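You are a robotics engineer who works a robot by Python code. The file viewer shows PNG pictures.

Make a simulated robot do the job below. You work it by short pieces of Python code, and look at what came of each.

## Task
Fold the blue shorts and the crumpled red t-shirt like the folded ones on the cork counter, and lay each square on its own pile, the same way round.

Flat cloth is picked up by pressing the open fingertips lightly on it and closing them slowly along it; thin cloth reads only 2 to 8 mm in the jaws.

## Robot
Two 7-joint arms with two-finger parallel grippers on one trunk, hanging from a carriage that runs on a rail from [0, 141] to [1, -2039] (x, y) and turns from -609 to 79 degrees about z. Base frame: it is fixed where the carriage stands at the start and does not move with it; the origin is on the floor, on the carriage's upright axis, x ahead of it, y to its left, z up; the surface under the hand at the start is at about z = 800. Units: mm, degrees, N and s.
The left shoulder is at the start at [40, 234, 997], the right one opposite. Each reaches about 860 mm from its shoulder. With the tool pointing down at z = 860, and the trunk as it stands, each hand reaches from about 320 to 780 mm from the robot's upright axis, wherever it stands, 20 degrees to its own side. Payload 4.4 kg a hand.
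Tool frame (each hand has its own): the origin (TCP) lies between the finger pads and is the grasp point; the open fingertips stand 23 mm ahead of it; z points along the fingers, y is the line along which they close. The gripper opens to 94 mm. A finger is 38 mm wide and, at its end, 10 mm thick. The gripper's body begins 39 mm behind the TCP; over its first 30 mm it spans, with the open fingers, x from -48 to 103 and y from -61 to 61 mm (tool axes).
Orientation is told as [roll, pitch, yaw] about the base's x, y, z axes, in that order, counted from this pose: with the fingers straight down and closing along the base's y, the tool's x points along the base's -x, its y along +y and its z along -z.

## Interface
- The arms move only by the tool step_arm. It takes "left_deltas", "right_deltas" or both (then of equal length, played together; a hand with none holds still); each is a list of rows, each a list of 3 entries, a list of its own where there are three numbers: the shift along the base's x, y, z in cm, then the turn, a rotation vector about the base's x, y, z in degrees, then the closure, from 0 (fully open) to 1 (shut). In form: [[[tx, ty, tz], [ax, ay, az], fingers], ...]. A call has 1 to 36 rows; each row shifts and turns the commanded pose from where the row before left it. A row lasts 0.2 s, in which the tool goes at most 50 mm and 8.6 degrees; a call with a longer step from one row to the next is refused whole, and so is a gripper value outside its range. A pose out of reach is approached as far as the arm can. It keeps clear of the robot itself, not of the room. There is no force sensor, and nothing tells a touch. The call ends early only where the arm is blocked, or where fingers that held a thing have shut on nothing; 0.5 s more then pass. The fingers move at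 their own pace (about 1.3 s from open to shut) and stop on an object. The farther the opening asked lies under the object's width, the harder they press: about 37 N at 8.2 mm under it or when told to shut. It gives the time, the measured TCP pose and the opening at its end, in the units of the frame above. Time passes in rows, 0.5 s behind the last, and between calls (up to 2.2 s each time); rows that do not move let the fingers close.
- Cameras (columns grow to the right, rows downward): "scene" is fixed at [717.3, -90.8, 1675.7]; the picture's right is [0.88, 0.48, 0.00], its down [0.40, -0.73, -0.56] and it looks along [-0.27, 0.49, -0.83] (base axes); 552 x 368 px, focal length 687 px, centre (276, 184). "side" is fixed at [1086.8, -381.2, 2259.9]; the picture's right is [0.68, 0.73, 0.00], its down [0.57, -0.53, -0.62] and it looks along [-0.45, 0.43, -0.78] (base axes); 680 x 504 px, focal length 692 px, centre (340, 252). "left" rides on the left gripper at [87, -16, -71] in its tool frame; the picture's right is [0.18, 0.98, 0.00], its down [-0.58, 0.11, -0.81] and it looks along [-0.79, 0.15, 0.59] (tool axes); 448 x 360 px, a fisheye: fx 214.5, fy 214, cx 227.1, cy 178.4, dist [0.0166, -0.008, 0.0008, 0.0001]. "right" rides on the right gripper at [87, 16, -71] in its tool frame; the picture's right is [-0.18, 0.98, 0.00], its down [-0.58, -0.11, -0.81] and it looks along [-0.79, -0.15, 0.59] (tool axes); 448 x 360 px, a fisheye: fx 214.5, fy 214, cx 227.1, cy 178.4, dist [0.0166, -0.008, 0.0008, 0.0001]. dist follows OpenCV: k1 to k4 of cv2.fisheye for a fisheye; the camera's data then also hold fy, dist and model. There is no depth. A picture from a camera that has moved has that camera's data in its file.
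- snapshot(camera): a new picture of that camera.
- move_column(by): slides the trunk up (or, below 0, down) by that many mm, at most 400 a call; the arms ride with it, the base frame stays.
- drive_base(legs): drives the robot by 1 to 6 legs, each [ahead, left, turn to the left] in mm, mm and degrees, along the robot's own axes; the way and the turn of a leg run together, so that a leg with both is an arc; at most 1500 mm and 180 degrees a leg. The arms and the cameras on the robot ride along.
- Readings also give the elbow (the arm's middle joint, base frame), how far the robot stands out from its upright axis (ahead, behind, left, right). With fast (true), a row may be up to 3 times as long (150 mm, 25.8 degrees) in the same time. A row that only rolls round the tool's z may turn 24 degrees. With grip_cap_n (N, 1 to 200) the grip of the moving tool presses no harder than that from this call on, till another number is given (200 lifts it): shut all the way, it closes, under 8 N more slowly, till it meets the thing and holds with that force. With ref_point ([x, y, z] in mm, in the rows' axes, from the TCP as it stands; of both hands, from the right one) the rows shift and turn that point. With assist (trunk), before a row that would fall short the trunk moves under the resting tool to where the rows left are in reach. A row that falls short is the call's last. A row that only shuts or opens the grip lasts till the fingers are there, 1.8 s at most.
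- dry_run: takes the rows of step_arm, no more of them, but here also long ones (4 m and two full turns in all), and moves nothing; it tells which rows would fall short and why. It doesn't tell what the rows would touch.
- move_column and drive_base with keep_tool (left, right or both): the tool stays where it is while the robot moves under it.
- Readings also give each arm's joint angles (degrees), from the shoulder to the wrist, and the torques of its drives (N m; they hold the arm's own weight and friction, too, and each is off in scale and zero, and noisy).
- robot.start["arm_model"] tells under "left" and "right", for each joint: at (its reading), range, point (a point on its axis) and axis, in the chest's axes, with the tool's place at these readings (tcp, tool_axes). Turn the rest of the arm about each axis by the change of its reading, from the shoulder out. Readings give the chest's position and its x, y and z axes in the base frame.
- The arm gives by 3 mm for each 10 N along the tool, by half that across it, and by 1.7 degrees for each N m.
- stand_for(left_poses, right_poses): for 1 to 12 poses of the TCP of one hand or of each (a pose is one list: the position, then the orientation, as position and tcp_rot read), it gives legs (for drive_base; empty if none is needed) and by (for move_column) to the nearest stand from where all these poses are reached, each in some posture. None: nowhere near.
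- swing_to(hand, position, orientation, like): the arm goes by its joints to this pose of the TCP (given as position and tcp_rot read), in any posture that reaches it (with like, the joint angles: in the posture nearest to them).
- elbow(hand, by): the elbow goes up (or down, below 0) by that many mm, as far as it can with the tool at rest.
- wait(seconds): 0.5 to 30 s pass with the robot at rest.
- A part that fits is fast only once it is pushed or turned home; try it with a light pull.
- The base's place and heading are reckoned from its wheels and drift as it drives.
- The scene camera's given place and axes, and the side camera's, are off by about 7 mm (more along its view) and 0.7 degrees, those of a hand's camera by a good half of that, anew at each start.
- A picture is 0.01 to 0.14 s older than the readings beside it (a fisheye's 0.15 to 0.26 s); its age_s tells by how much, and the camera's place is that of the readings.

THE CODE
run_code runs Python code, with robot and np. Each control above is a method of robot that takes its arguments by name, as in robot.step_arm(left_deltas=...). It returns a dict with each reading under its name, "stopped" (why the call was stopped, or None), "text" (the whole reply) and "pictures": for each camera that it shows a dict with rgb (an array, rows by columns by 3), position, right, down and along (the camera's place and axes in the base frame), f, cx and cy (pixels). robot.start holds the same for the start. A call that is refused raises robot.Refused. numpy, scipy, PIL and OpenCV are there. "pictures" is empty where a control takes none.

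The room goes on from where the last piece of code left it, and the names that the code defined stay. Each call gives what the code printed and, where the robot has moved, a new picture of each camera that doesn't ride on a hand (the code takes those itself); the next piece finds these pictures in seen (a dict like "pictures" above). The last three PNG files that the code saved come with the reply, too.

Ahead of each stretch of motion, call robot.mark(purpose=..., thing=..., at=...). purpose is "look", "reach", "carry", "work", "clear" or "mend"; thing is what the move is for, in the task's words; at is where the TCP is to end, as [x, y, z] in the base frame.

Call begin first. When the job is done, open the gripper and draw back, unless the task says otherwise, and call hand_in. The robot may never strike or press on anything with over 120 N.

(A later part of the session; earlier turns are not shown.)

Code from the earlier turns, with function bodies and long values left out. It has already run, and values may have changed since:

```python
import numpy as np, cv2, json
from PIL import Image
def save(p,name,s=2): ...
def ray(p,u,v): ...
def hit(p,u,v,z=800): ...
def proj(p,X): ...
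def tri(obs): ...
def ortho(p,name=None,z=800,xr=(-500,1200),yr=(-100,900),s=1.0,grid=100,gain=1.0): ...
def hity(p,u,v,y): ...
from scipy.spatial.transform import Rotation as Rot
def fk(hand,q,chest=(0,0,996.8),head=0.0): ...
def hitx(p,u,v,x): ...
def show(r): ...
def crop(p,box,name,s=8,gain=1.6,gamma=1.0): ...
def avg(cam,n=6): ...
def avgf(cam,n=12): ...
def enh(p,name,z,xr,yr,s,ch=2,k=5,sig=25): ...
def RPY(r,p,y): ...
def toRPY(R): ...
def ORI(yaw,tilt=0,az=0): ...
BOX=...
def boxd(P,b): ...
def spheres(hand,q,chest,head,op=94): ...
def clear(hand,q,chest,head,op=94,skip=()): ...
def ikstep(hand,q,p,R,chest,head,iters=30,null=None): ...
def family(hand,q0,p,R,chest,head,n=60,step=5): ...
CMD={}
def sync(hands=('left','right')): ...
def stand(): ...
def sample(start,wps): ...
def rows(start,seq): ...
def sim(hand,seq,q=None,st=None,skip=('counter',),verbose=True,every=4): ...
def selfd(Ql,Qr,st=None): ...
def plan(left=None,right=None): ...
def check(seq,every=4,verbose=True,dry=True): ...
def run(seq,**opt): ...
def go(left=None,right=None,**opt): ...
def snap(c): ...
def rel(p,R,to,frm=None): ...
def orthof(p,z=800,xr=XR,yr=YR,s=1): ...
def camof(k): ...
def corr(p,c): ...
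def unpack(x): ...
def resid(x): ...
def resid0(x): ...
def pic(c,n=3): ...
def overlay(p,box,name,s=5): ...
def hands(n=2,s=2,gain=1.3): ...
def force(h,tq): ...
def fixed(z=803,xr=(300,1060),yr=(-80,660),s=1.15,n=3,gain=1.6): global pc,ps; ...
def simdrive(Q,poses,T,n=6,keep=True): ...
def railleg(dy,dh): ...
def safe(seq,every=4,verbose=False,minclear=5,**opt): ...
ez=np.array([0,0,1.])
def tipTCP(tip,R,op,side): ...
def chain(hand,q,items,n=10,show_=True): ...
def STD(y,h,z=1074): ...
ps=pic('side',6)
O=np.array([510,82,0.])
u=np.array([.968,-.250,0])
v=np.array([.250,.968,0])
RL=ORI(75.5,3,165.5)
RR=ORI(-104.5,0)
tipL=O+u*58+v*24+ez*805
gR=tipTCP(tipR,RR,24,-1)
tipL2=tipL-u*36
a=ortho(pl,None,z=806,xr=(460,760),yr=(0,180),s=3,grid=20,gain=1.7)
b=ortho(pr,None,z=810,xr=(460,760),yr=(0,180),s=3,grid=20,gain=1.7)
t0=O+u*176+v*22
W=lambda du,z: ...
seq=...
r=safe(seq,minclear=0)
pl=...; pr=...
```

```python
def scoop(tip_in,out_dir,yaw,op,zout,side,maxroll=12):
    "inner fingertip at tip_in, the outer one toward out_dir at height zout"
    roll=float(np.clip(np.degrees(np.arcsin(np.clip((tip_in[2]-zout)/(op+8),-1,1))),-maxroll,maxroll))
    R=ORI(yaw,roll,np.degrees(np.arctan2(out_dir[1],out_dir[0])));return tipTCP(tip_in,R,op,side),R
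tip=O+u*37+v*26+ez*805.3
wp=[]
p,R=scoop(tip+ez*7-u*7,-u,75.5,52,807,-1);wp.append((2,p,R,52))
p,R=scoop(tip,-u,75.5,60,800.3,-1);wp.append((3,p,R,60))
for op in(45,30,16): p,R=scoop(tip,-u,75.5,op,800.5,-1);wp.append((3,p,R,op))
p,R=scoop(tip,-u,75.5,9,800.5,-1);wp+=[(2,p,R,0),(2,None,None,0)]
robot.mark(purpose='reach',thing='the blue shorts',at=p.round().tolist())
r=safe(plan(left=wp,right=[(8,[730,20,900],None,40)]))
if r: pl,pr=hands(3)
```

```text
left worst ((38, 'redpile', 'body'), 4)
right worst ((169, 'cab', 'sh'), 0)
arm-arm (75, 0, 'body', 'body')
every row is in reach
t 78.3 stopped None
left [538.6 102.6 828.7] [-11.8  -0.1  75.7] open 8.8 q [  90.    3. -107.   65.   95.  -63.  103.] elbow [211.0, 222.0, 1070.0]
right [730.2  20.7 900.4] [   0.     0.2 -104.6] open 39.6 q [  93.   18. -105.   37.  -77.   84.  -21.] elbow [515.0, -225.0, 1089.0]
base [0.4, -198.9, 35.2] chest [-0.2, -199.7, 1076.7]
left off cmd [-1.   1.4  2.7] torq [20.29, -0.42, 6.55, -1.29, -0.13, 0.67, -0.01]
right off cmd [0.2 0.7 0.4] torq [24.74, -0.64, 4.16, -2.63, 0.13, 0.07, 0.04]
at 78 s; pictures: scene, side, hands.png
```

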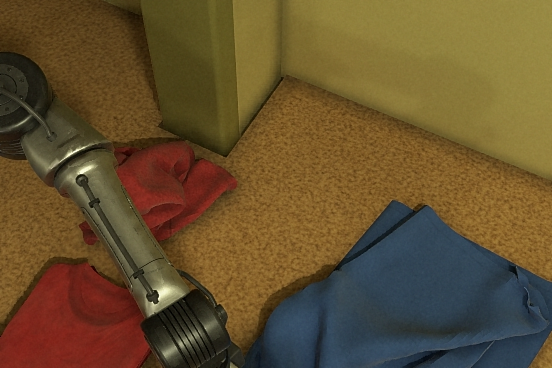

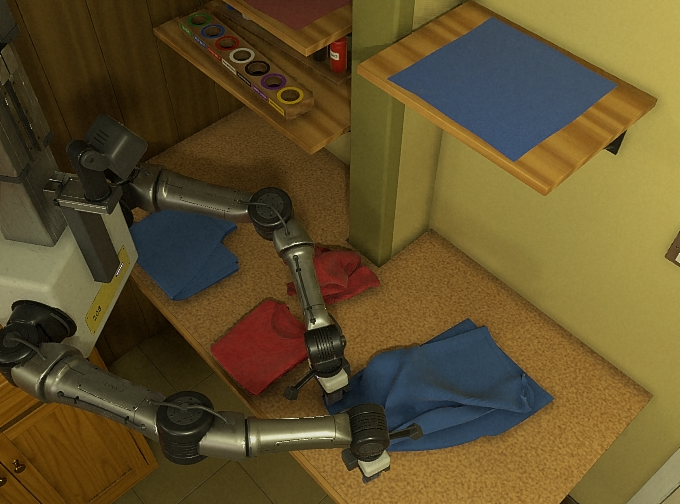

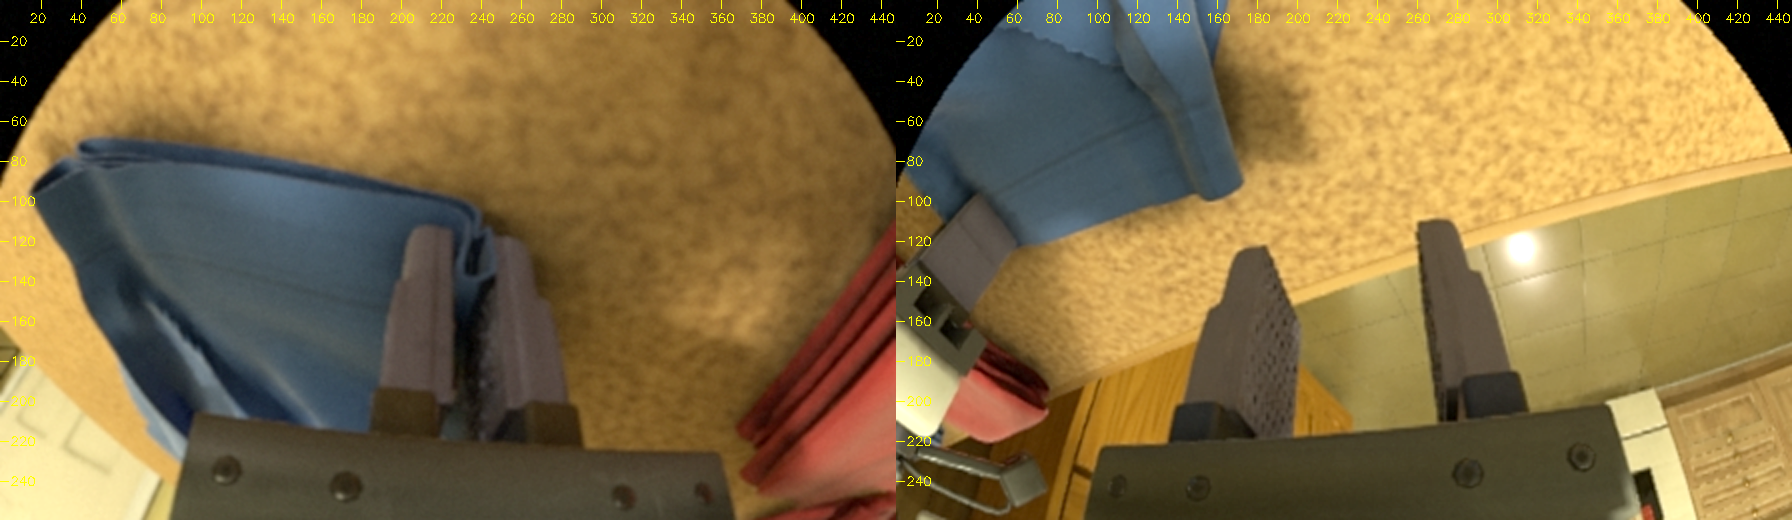

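```python
robot.mark(purpose='work',thing='the blue shorts',at=[538,-58,834])
r=safe(plan(left=[(3,[540,98,835],ORI(84,6,174),0)]))
r=show(robot.drive_base(legs=[railleg(-156,0)]));sync()
pl,pr=hands(3)
fixed(z=806,xr=(420,980),yr=(-160,480),s=1.4,n=4);crop(ps,(250,280,580,504),'c1.png',s=4.5,gain=1.9)
```

```text
left worst ((46, 'redpile', 'body'), 0)
arm-arm (75, 2, 'body', 'body')
every row is in reach
t 79.2 stopped None
left [539.8  97.9 834.9] [-6.1 -0.2 84.2] open 8.3 q [  92.   -1. -109.   61.   99.  -68.  109.] elbow [223.0, 201.0, 1079.0]
right [730.7  19.7 900.4] [ 0.000e+00  1.000e-01 -1.046e+02] open 39.6 q [  93.   18. -105.   37.  -77.   84.  -21.] elbow [515.0, -225.0, 1089.0]
base [0.4, -198.9, 35.2] chest [0.0, -200.1, 1076.6]
left off cmd [-0.2 -0.1 -0.1] torq [22.83, 0.01, 6.73, -1.53, 0.08, 0.02, 0.1]
t 81.1 stopped None
left [539.8 -56.5 835.3] [-6.1 -0.1 84.2] open 8.3 q [  92.   -1. -109.   61.   99.  -68.  109.] elbow [223.0, 47.0, 1079.0]
right [ 731.  -135.3  900.4] [ 0.000e+00  1.000e-01 -1.046e+02] open 39.6 q [  93.   18. -105.   38.  -77.   84.  -21.] elbow [516.0, -381.0, 1089.0]
base [1.8, -357.5, 35.2] chest [0.5, -355.0, 1076.6]
at 81 s; pictures: scene, side, hands.png, o1.png, c1.png
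```

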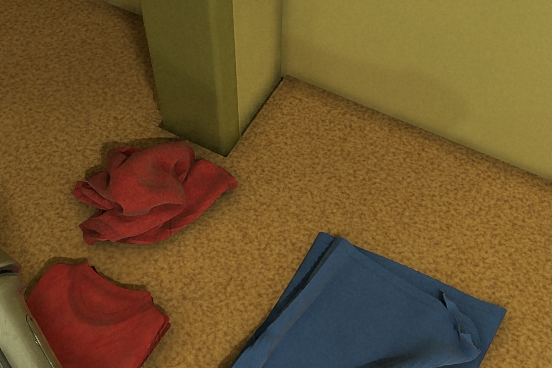

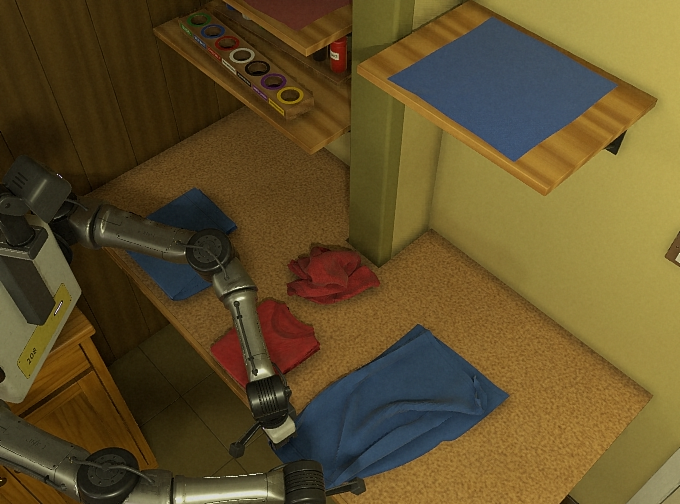

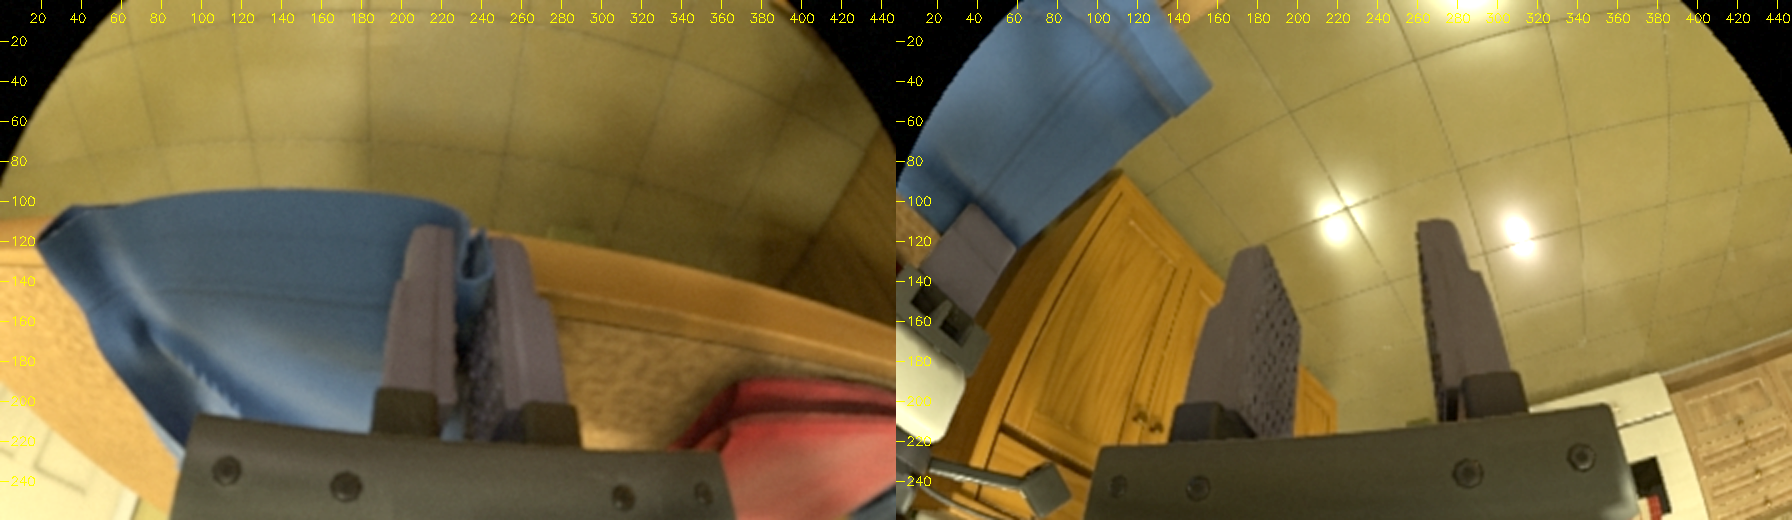

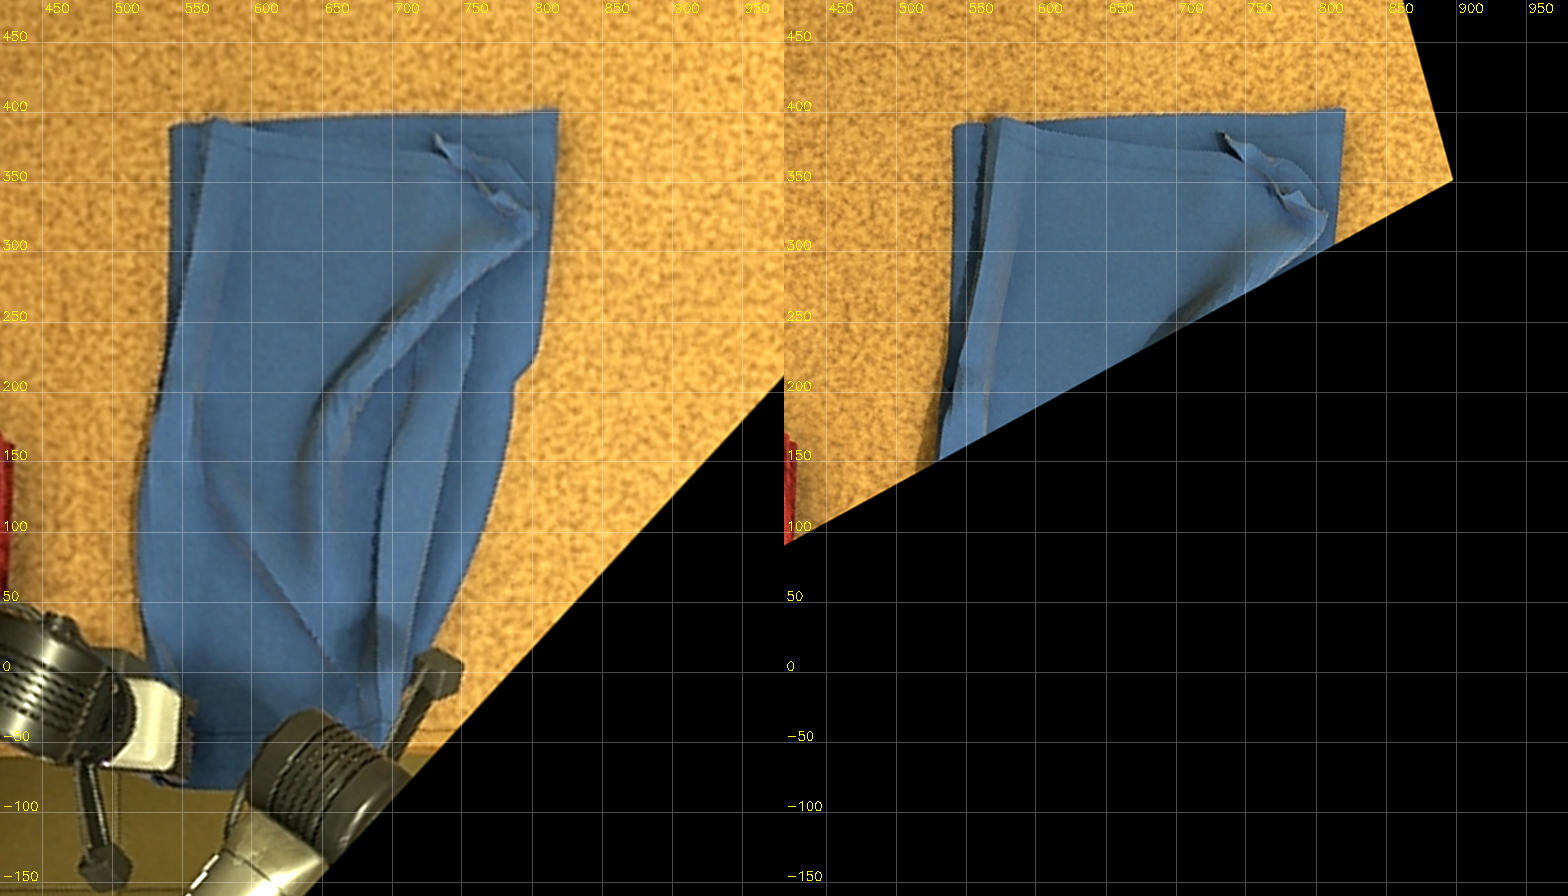

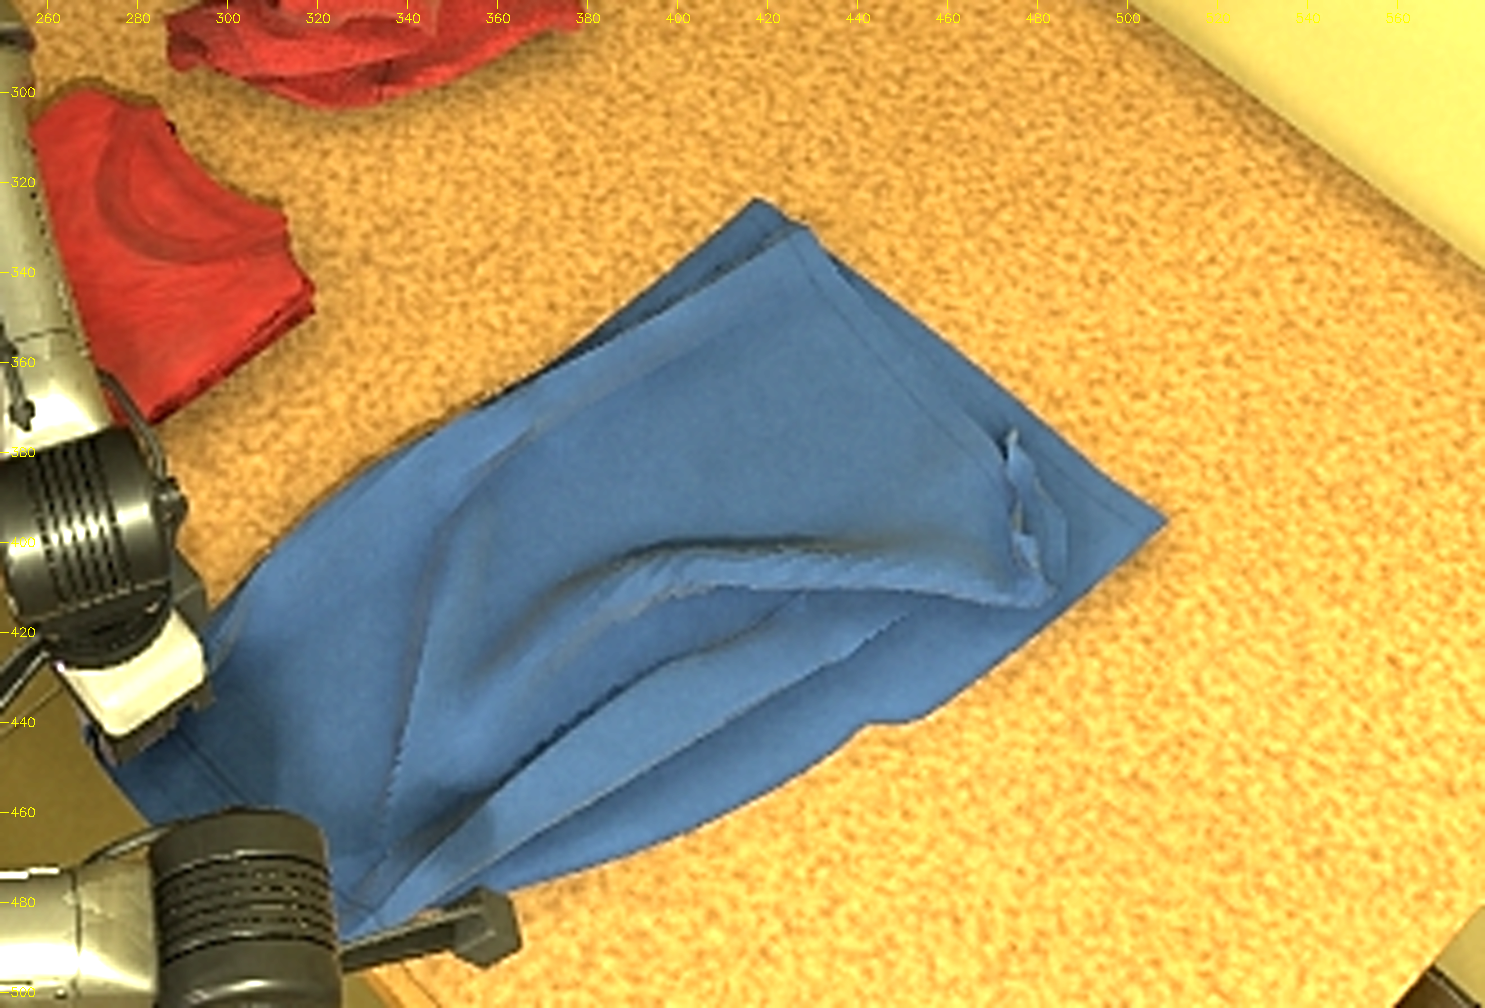

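```python
pl,pr=hands(5)
a=ortho(pl,None,z=802,xr=(480,760),yr=(-130,60),s=3.2,grid=20,gain=1.7);b=ortho(pr,None,z=802,xr=(480,760),yr=(-130,60),s=3.2,grid=20,gain=1.7)
Image.fromarray(np.hstack([a,b])).save('o1.png')
crop(pl,(0,70,280,220),'c1.png',s=6,gain=1.6,gamma=.8);crop(pr,(0,0,200,140),'c2.png',s=7,gain=1.6,gamma=.8)
```

```text
at 81 s; pictures: o1.png, c1.png, c2.png
```

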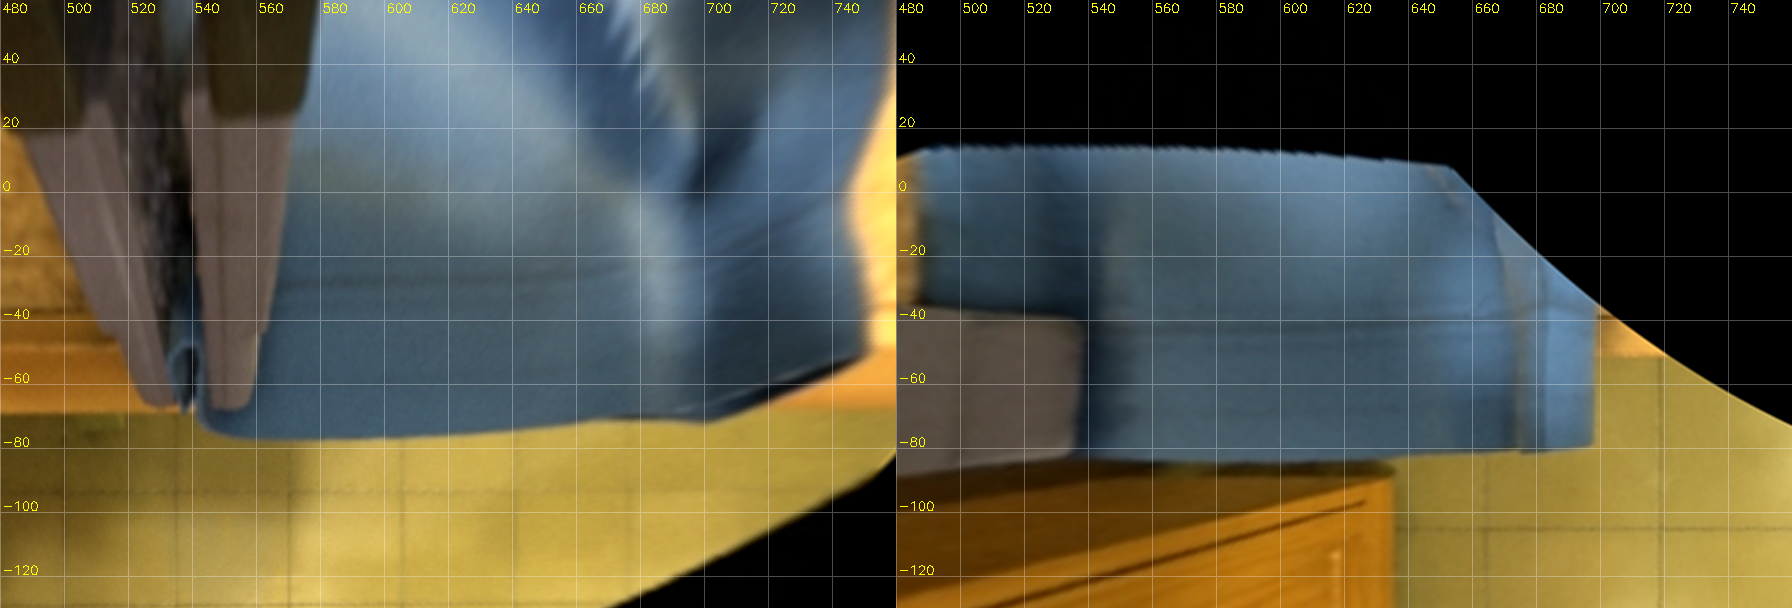

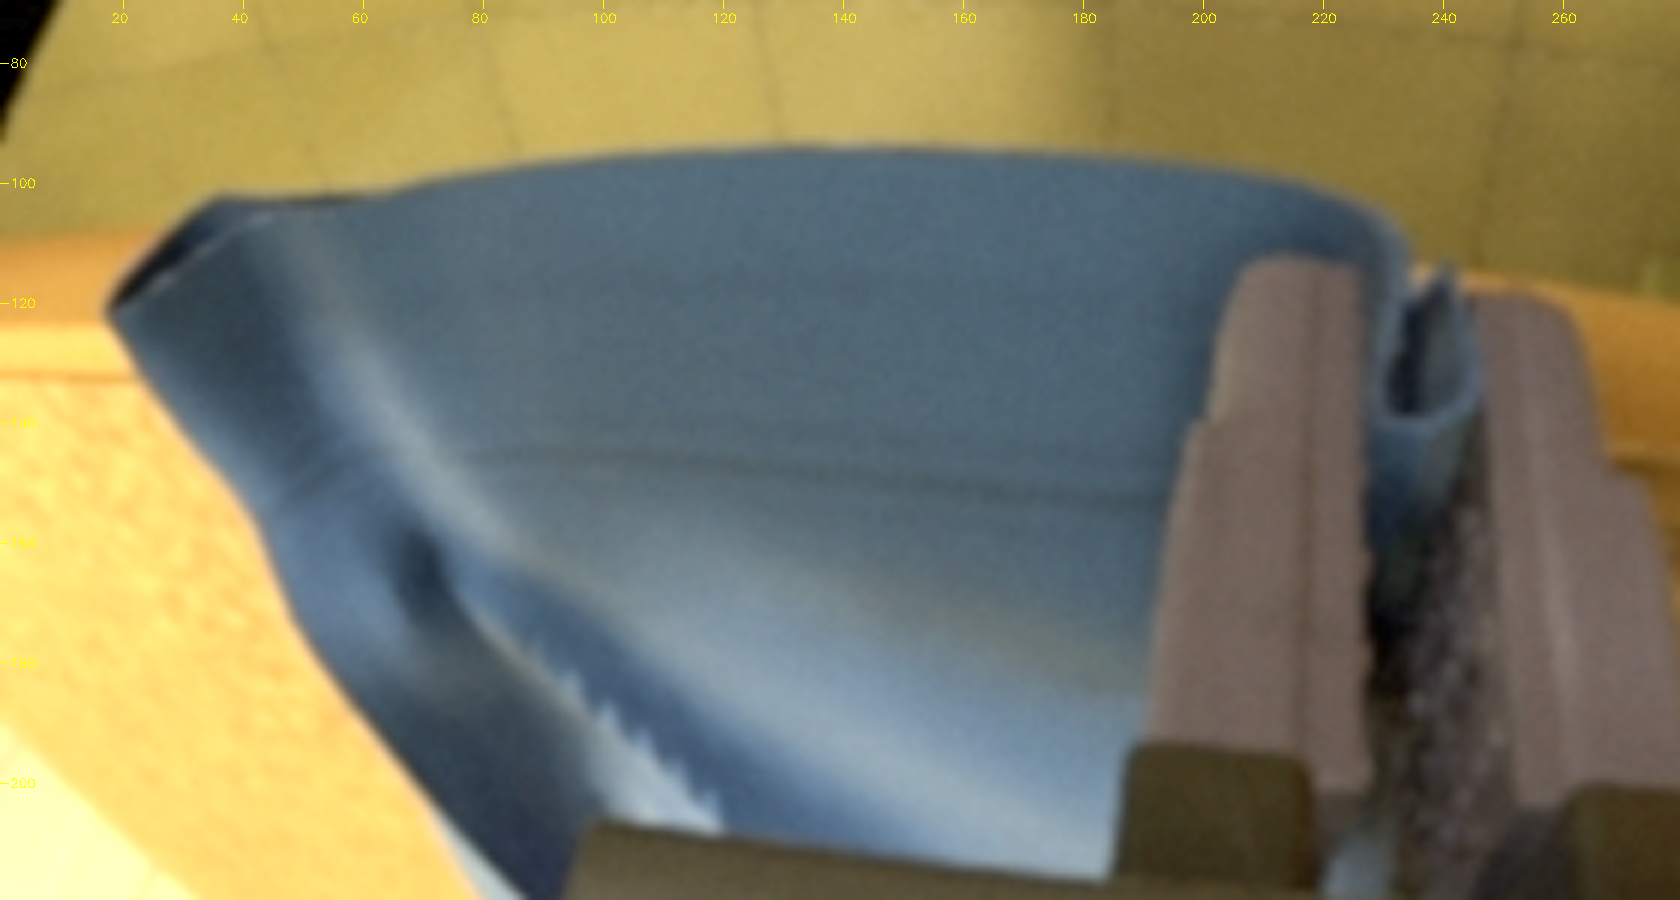

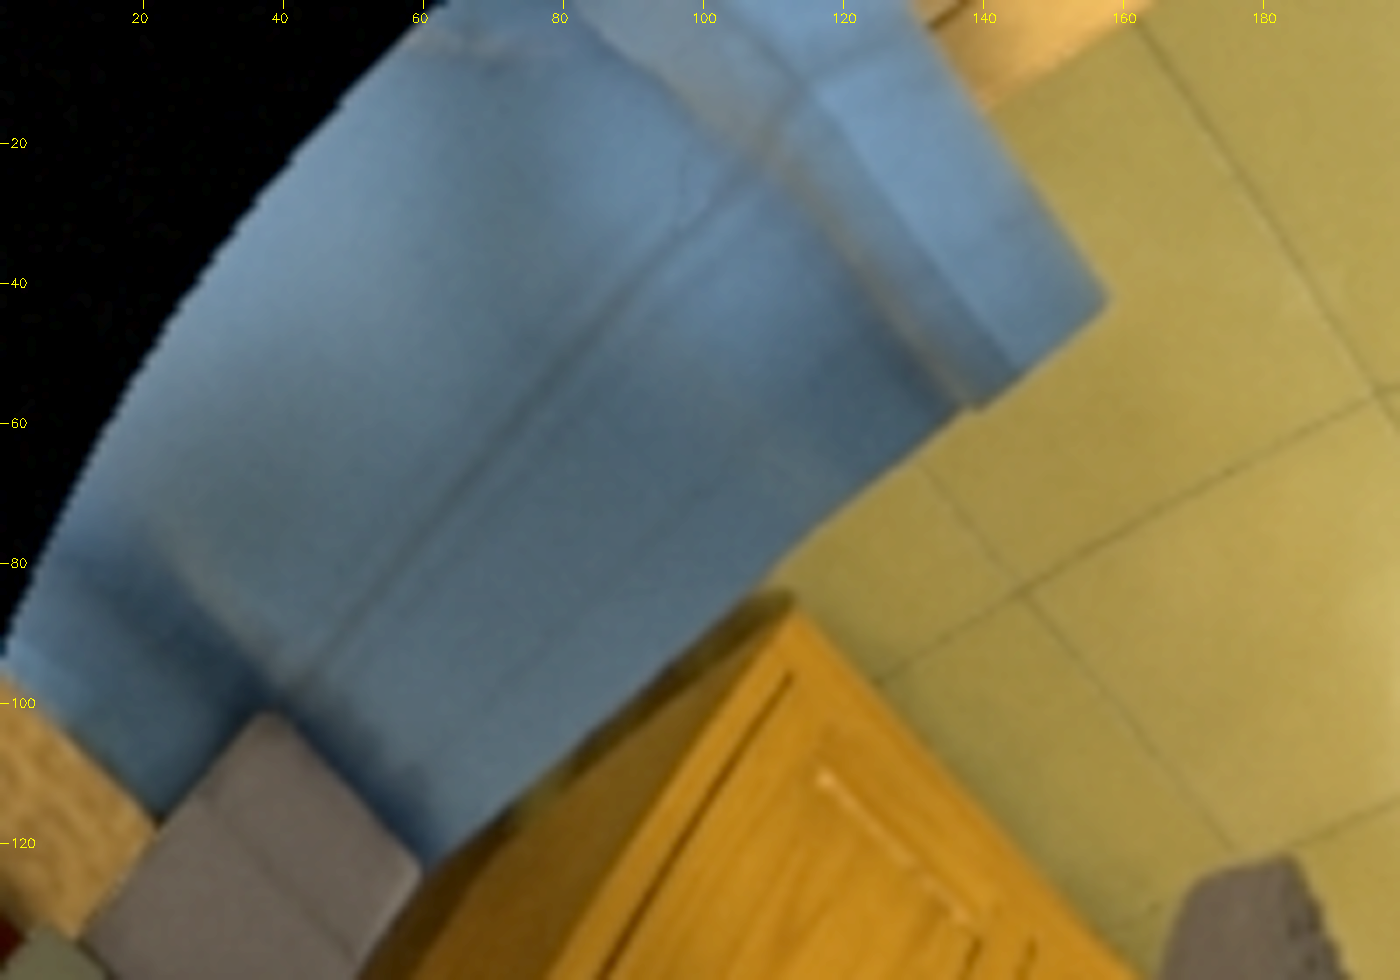

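```python
print('flap tip',tri([(pl,18,121),(pr,141,57)]),'low corner',tri([(pl,35,103),(pr,156,44)]))
BOX['counter']=([-420,-52,765],[1045,660,799])
def FLAT(side,tilt=80,out=8):
    "fingers toward +y, closing up and down, camera on the outer side, wrist swung outward by out"
    return Rot.from_euler('z',-out if side=='left' else out,degrees=True).as_matrix()@ORI(0 if side=='left' else -180,tilt,-90)
RRf=FLAT('right',80,6);RLf=FLAT('left',80,6)
seq=plan(right=[(14,[672,-122,812],RRf,40),(4,[664,-92,803],None,40)])
robot.mark(purpose='reach',thing='the blue shorts',at=[663,-79,803])
r=safe(seq,verbose=True,skip=())
if r: pl,pr=hands(3)
```

```text
flap tip (array([692.1, -76.9, 830. ]), [0.6, 0.6]) low corner (array([696.5, -76.4, 806.5]), [2.1, 2.1])
  right 3 [ 717. -133.  879.] [ 87.  25. -95.  43. -64.  76. -10.] el [ 532. -429. 1058.] err 0 0 [(143, 'counter', 'cam'), (170, 'cab', 'sh')]
  right 7 [ 697. -130.  848.] [ 77.  34. -85.  54. -52.  61.  -1.] el [ 536. -487. 1007.] err 0 0 [(117, 'counter', 'cam'), (170, 'cab', 'sh')]
  right 11 [ 678. -126.  821.] [ 63.  38. -73.  63. -38.  44.   1.] el [ 520. -530.  942.] err 0 0 [(110, 'counter', 'cam'), (170, 'cab', 'sh')]
  right 15 [ 667. -107.  806.] [ 55.  36. -65.  65. -30.  35.  -2.] el [ 502. -529.  902.] err 0 0 [(94, 'counter', 'body'), (170, 'cab', 'sh')]
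  right 17 [664. -92. 803.] [ 55.  34. -65.  63. -30.  35.  -3.] el [ 500. -515.  900.] err 0 0 [(79, 'counter', 'body'), (170, 'cab', 'sh')]
right worst ((79, 'counter', 'body'), 17)
arm-arm (69, 17, 'fing', 'fing')
every row is in reach
t 85.6 stopped None
left [539.7 -57.  835.2] [-6.1 -0.2 84.2] open 8.3 q [  92.   -1. -109.   61.   99.  -68.  109.] elbow [223.0, 47.0, 1079.0]
right [662.9 -91.3 802.6] [ -80.     0.2 -174.1] open 39.6 q [ 55.  34. -64.  63. -32.  35.  -2.] elbow [499.0, -514.0, 898.0]
base [1.8, -357.9, 35.2] chest [0.3, -355.6, 1076.6]
right off cmd [-1.1  0.7 -0.4] torq [20.41, 3.4, 6.59, 2.55, 0.57, -0.01, 0.04]
at 86 s; pictures: scene, side, hands.png
```

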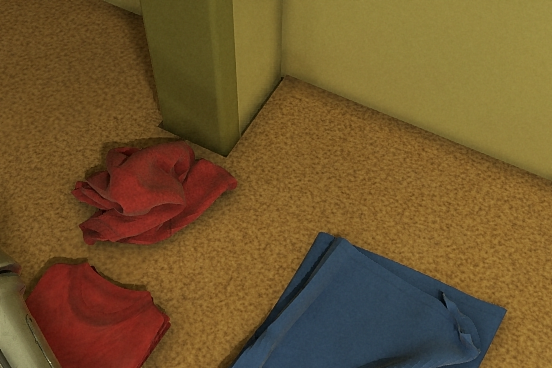

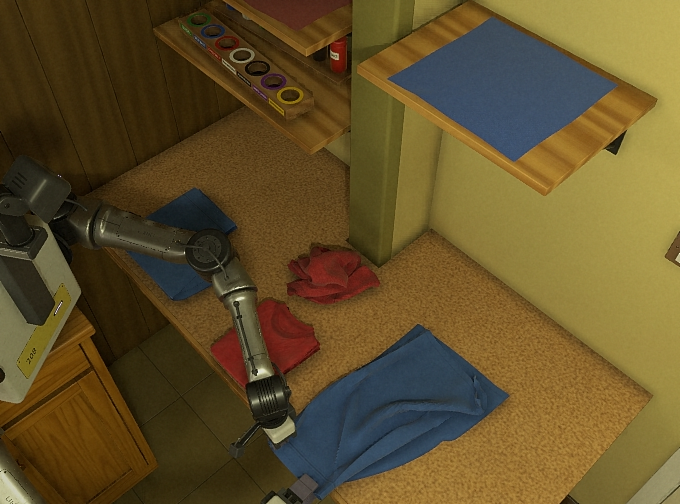

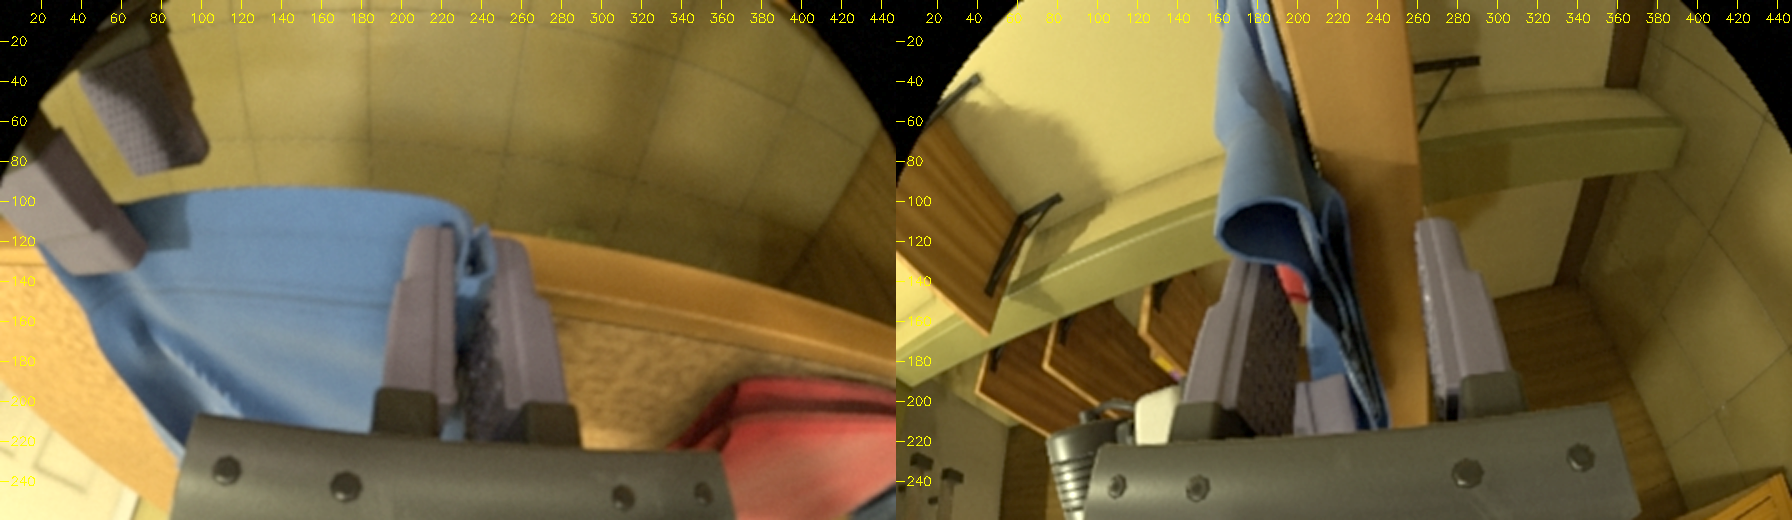

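```python
pL0=CMD['left'][0]
seq=plan(right=[(3,[664,-79.5,804],None,28),(3,[664,-79.5,805],None,0),(1,None,None,0)],
 left=[(6,None,None,0),(4,pL0+[-17,0,3],None,42),(4,[520,-85,875],ORI(70,12,-120),42),(14,[522,-128,818],RLf,42),(3,[524,-100,803],None,42)])
r=safe(seq,verbose=True,skip=('counter',))
if r: pl,pr=hands(3)
```

```text
left 3 [540. -56. 835.] [  92.   -1. -109.   61.   99.  -69.  109.] el [ 223.   47. 1079.] err 0 0 [(57, 'redpile', 'body'), (150, 'cab', 'sh')]
  left 7 [532. -56. 836.] [  92.    1. -109.   64.   99.  -68.  111.] el [ 219.   54. 1082.] err 0 0 [(53, 'redpile', 'body'), (150, 'cab', 'sh')]
  left 11 [521. -68. 857.] [  96.   -0. -111.   69.   96.  -71.  110.] el [ 219.   50. 1107.] err 0 0 [(70, 'redpile', 'body'), (150, 'cab', 'sh')]
  left 15 [520. -94. 873.] [ 100.   -9. -116.   65.   95.  -81.   98.] el [ 243.   -3. 1126.] err 0 0 [(105, 'redpile', 'body'), (150, 'cab', 'sh')]
  left 19 [ 520. -111.  859.] [  98.  -21. -125.   55.   91.  -93.   80.] el [ 266.  -77. 1107.] err 0 0 [(125, 'redpile', 'body'), (150, 'cab', 'sh')]
  left 23 [ 521. -123.  839.] [  80.  -22. -108.   50.   47. -114.   55.] el [ 264.  -91. 1011.] err 7 0 [(102, 'redpile', 'elbow'), (150, 'cab', 'sh')]
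  left 24 [ 521. -125.  833.] [  80.  -22. -112.   50.   44. -114.   51.] el [ 263.  -91. 1006.] err 15 1 [(97, 'redpile', 'elbow'), (150, 'cab', 'sh')]
  left 25 [ 521. -127.  828.] [  79.  -22. -114.   50.   40. -114.   46.] el [262. -91. 999.] err 21 1 [(91, 'redpile', 'elbow'), (150, 'cab', 'sh')]
  left 26 [ 522. -128.  823.] [  77.  -22. -115.   50.   35. -114.   40.] el [260. -93. 988.] err 25 1 [(82, 'redpile', 'elbow'), (147, 'cab', 'upper')]
  left 27 [ 522. -128.  818.] [  74.  -22. -115.   50.   27. -114.   33.] el [256. -95. 974.] err 24 1 [(70, 'redpile', 'elbow'), (140, 'cab', 'upper')]
  left 28 [ 523. -121.  812.] [  73.  -22. -113.   48.   23. -114.   31.] el [254. -97. 965.] err 18 1 [(63, 'redpile', 'elbow'), (134, 'cab', 'upper')]
  left 29 [ 523. -108.  806.] [  71.  -22. -112.   47.   21. -114.   31.] el [252. -99. 959.] err 7 0 [(59, 'redpile', 'elbow'), (130, 'cab', 'upper')]
  left 30 [ 524. -100.  803.] [  71.  -22. -112.   47.   20. -114.   30.] el [251. -99. 957.] err 0 0 [(57, 'redpile', 'elbow'), (129, 'cab', 'upper')]
left worst ((50, 'redpile', 'body'), 8)
  right 3 [664. -80. 804.] [ 56.  32. -65.  61. -32.  35.  -2.] el [ 499. -502.  899.] err 0 0 [(169, 'cab', 'sh'), (215, 'redpile', 'bodyb')]
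  right 7 [664. -80. 805.] [ 56.  32. -65.  61. -32.  35.  -2.] el [ 499. -502.  899.] err 0 0 [(169, 'cab', 'sh'), (215, 'redpile', 'bodyb')]
  right 11 [664. -80. 805.] [ 56.  32. -65.  61. -32.  35.  -2.] el [ 499. -502.  899.] err 0 0 [(169, 'cab', 'sh'), (215, 'redpile', 'bodyb')]
  right 15 [664. -80. 805.] [ 56.  32. -65.  61. -32.  35.  -2.] el [ 499. -502.  899.] err 0 0 [(169, 'cab', 'sh'), (215, 'redpile', 'bodyb')]
  right 19 [664. -80. 805.] [ 56.  32. -65.  61. -32.  35.  -2.] el [ 499. -502.  899.] err 0 0 [(169, 'cab', 'sh'), (215, 'redpile', 'bodyb')]
  right 23 [664. -80. 805.] [ 56.  32. -65.  61. -32.  35.  -2.] el [ 499. -502.  899.] err 0 0 [(169, 'cab', 'sh'), (215, 'redpile', 'bodyb')]
  right 27 [664. -80. 805.] [ 56.  32. -65.  61. -32.  35.  -2.] el [ 499. -502.  899.] err 0 0 [(169, 'cab', 'sh'), (215, 'redpile', 'bodyb')]
  right 30 [664. -80. 805.] [ 56.  32. -65.  61. -32.  35.  -2.] el [ 499. -502.  899.] err 0 0 [(169, 'cab', 'sh'), (215, 'redpile', 'bodyb')]
right worst ((169, 'cab', 'sh'), 0)
arm-arm (47, 26, 'wrist', 'fore')
left hand would fall short: row 25, 26, 27, 28 (row 25: joint 2, 6 at its end (1 is at the shoulder); short by 5.0 mm and 6.0 degrees; another posture of the arm reaches the last pose; with assist the robot looks for a place from which the rows are in reach)
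NOT RUN
at 86 s; pictures: scene, side
```

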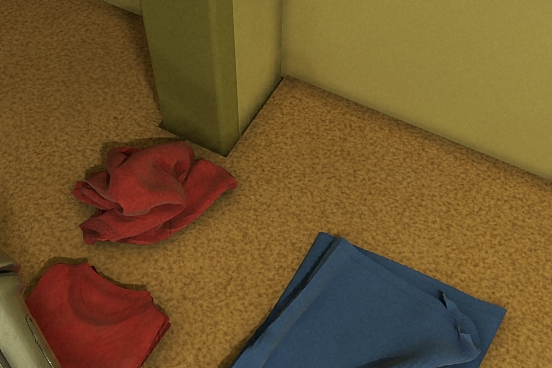

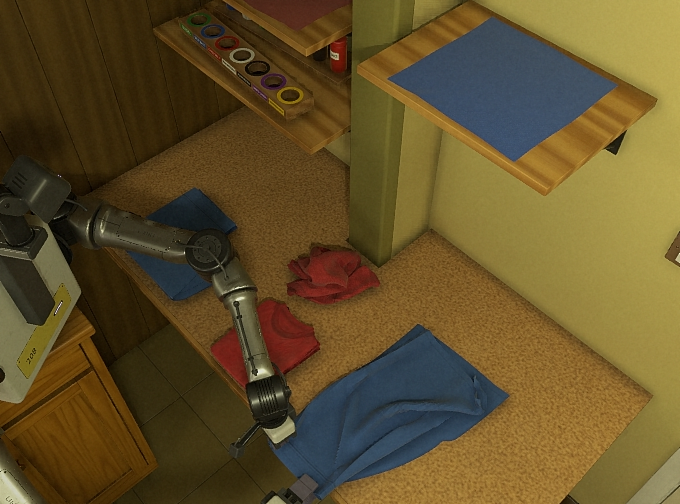

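```python
RLf=FLAT('left',68,14)
seq=plan(right=[(3,[664,-79.5,804],None,28),(3,[664,-79.5,805],None,0),(1,None,None,0)],
 left=[(6,None,None,0),(4,pL0+[-17,0,3],None,42),(3,[519,-80,872],ORI(72,10,-130),42),(12,[516,-120,826],RLf,40),(3,[519,-98,810],None,40)])
r=safe(seq,verbose=False,skip=('counter',))
if r: pl,pr=hands(3)
```

```text
left worst ((50, 'redpile', 'body'), 8)
right worst ((169, 'cab', 'sh'), 0)
arm-arm (62, 27, 'bodyb', 'bodyb')
every row is in reach
t 92.8 stopped None
left [519.3 -98.7 810.1] [ 68.    0.2 -13.8] open 39.3 q [  84.  -19. -122.   63.   45. -104.   40.] elbow [261.0, -62.0, 1026.0]
right [663.8 -77.9 807.4] [-8.02e+01  1.00e-01 -1.74e+02] open 5.3 q [ 56.  32. -65.  61. -32.  35.  -2.] elbow [499.0, -501.0, 900.0]
base [1.8, -357.9, 35.2] chest [0.6, -355.3, 1077.1]
left off cmd [ 0.3 -0.7  0.1] torq [19.44, -1.35, 5.32, -2.13, -0.72, -0.55, 0.06]
right off cmd [-0.2  1.6  2.4] torq [18.06, 4.43, 4.47, 1.18, 0.15, 0.0, 0.07]
at 93 s; pictures: scene, side, hands.png
```

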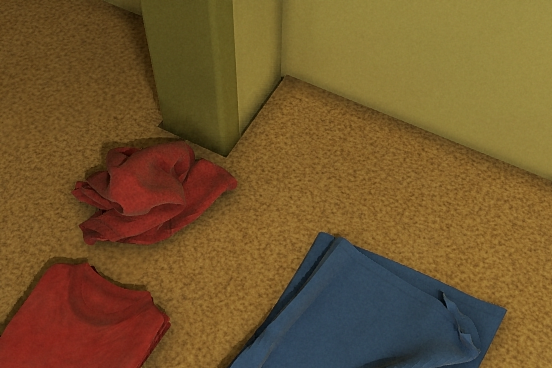

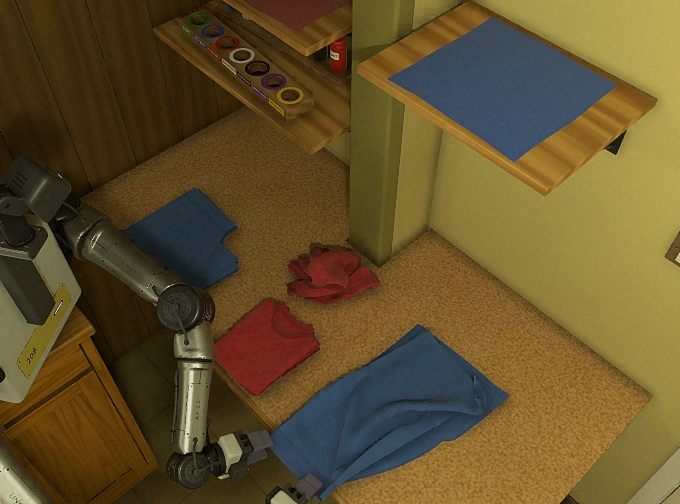

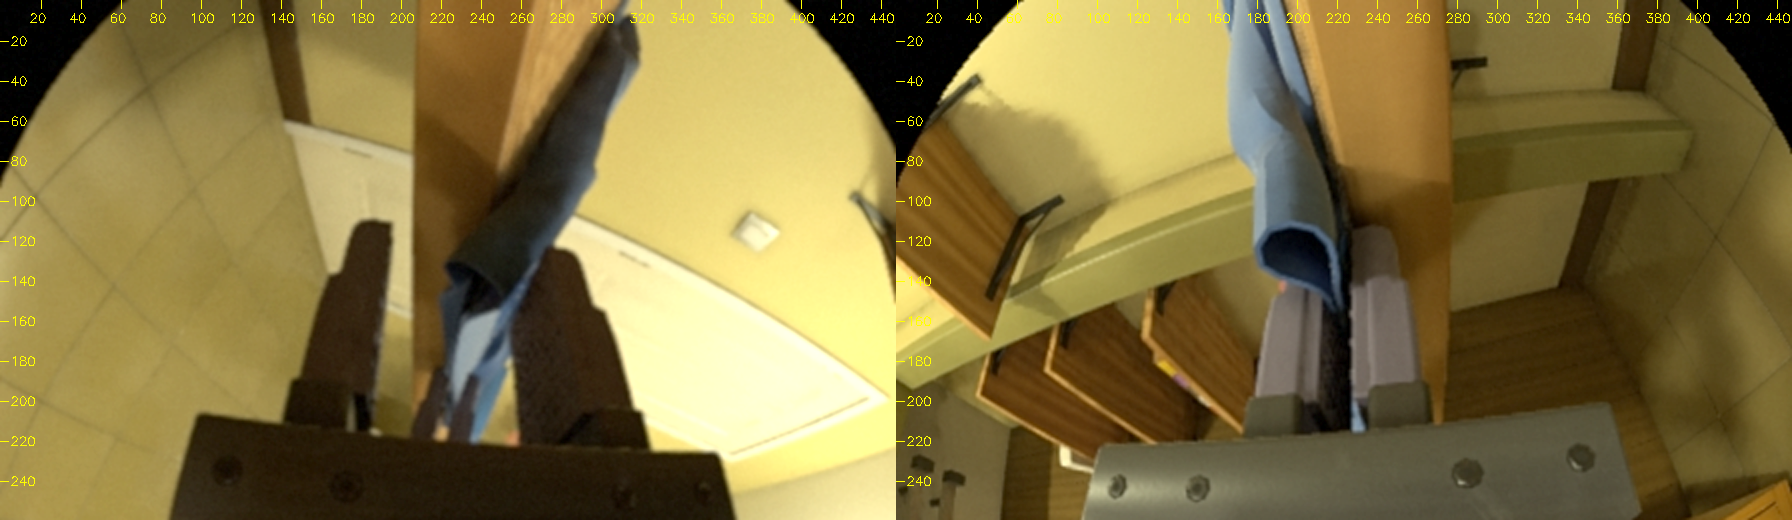

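```python
pl=pic('left',6);ps=pic('side',6)
crop(pl,(150,60,330,230),'c1.png',s=6,gain=2.2,gamma=.7);crop(ps,(230,390,360,504),'c2.png',s=8,gain=2)
ortho(ps,'o1.png',z=806,xr=(440,760),yr=(-140,100),s=3.2,grid=20,gain=2)
```

```text
at 93 s; pictures: c1.png, c2.png, o1.png
```

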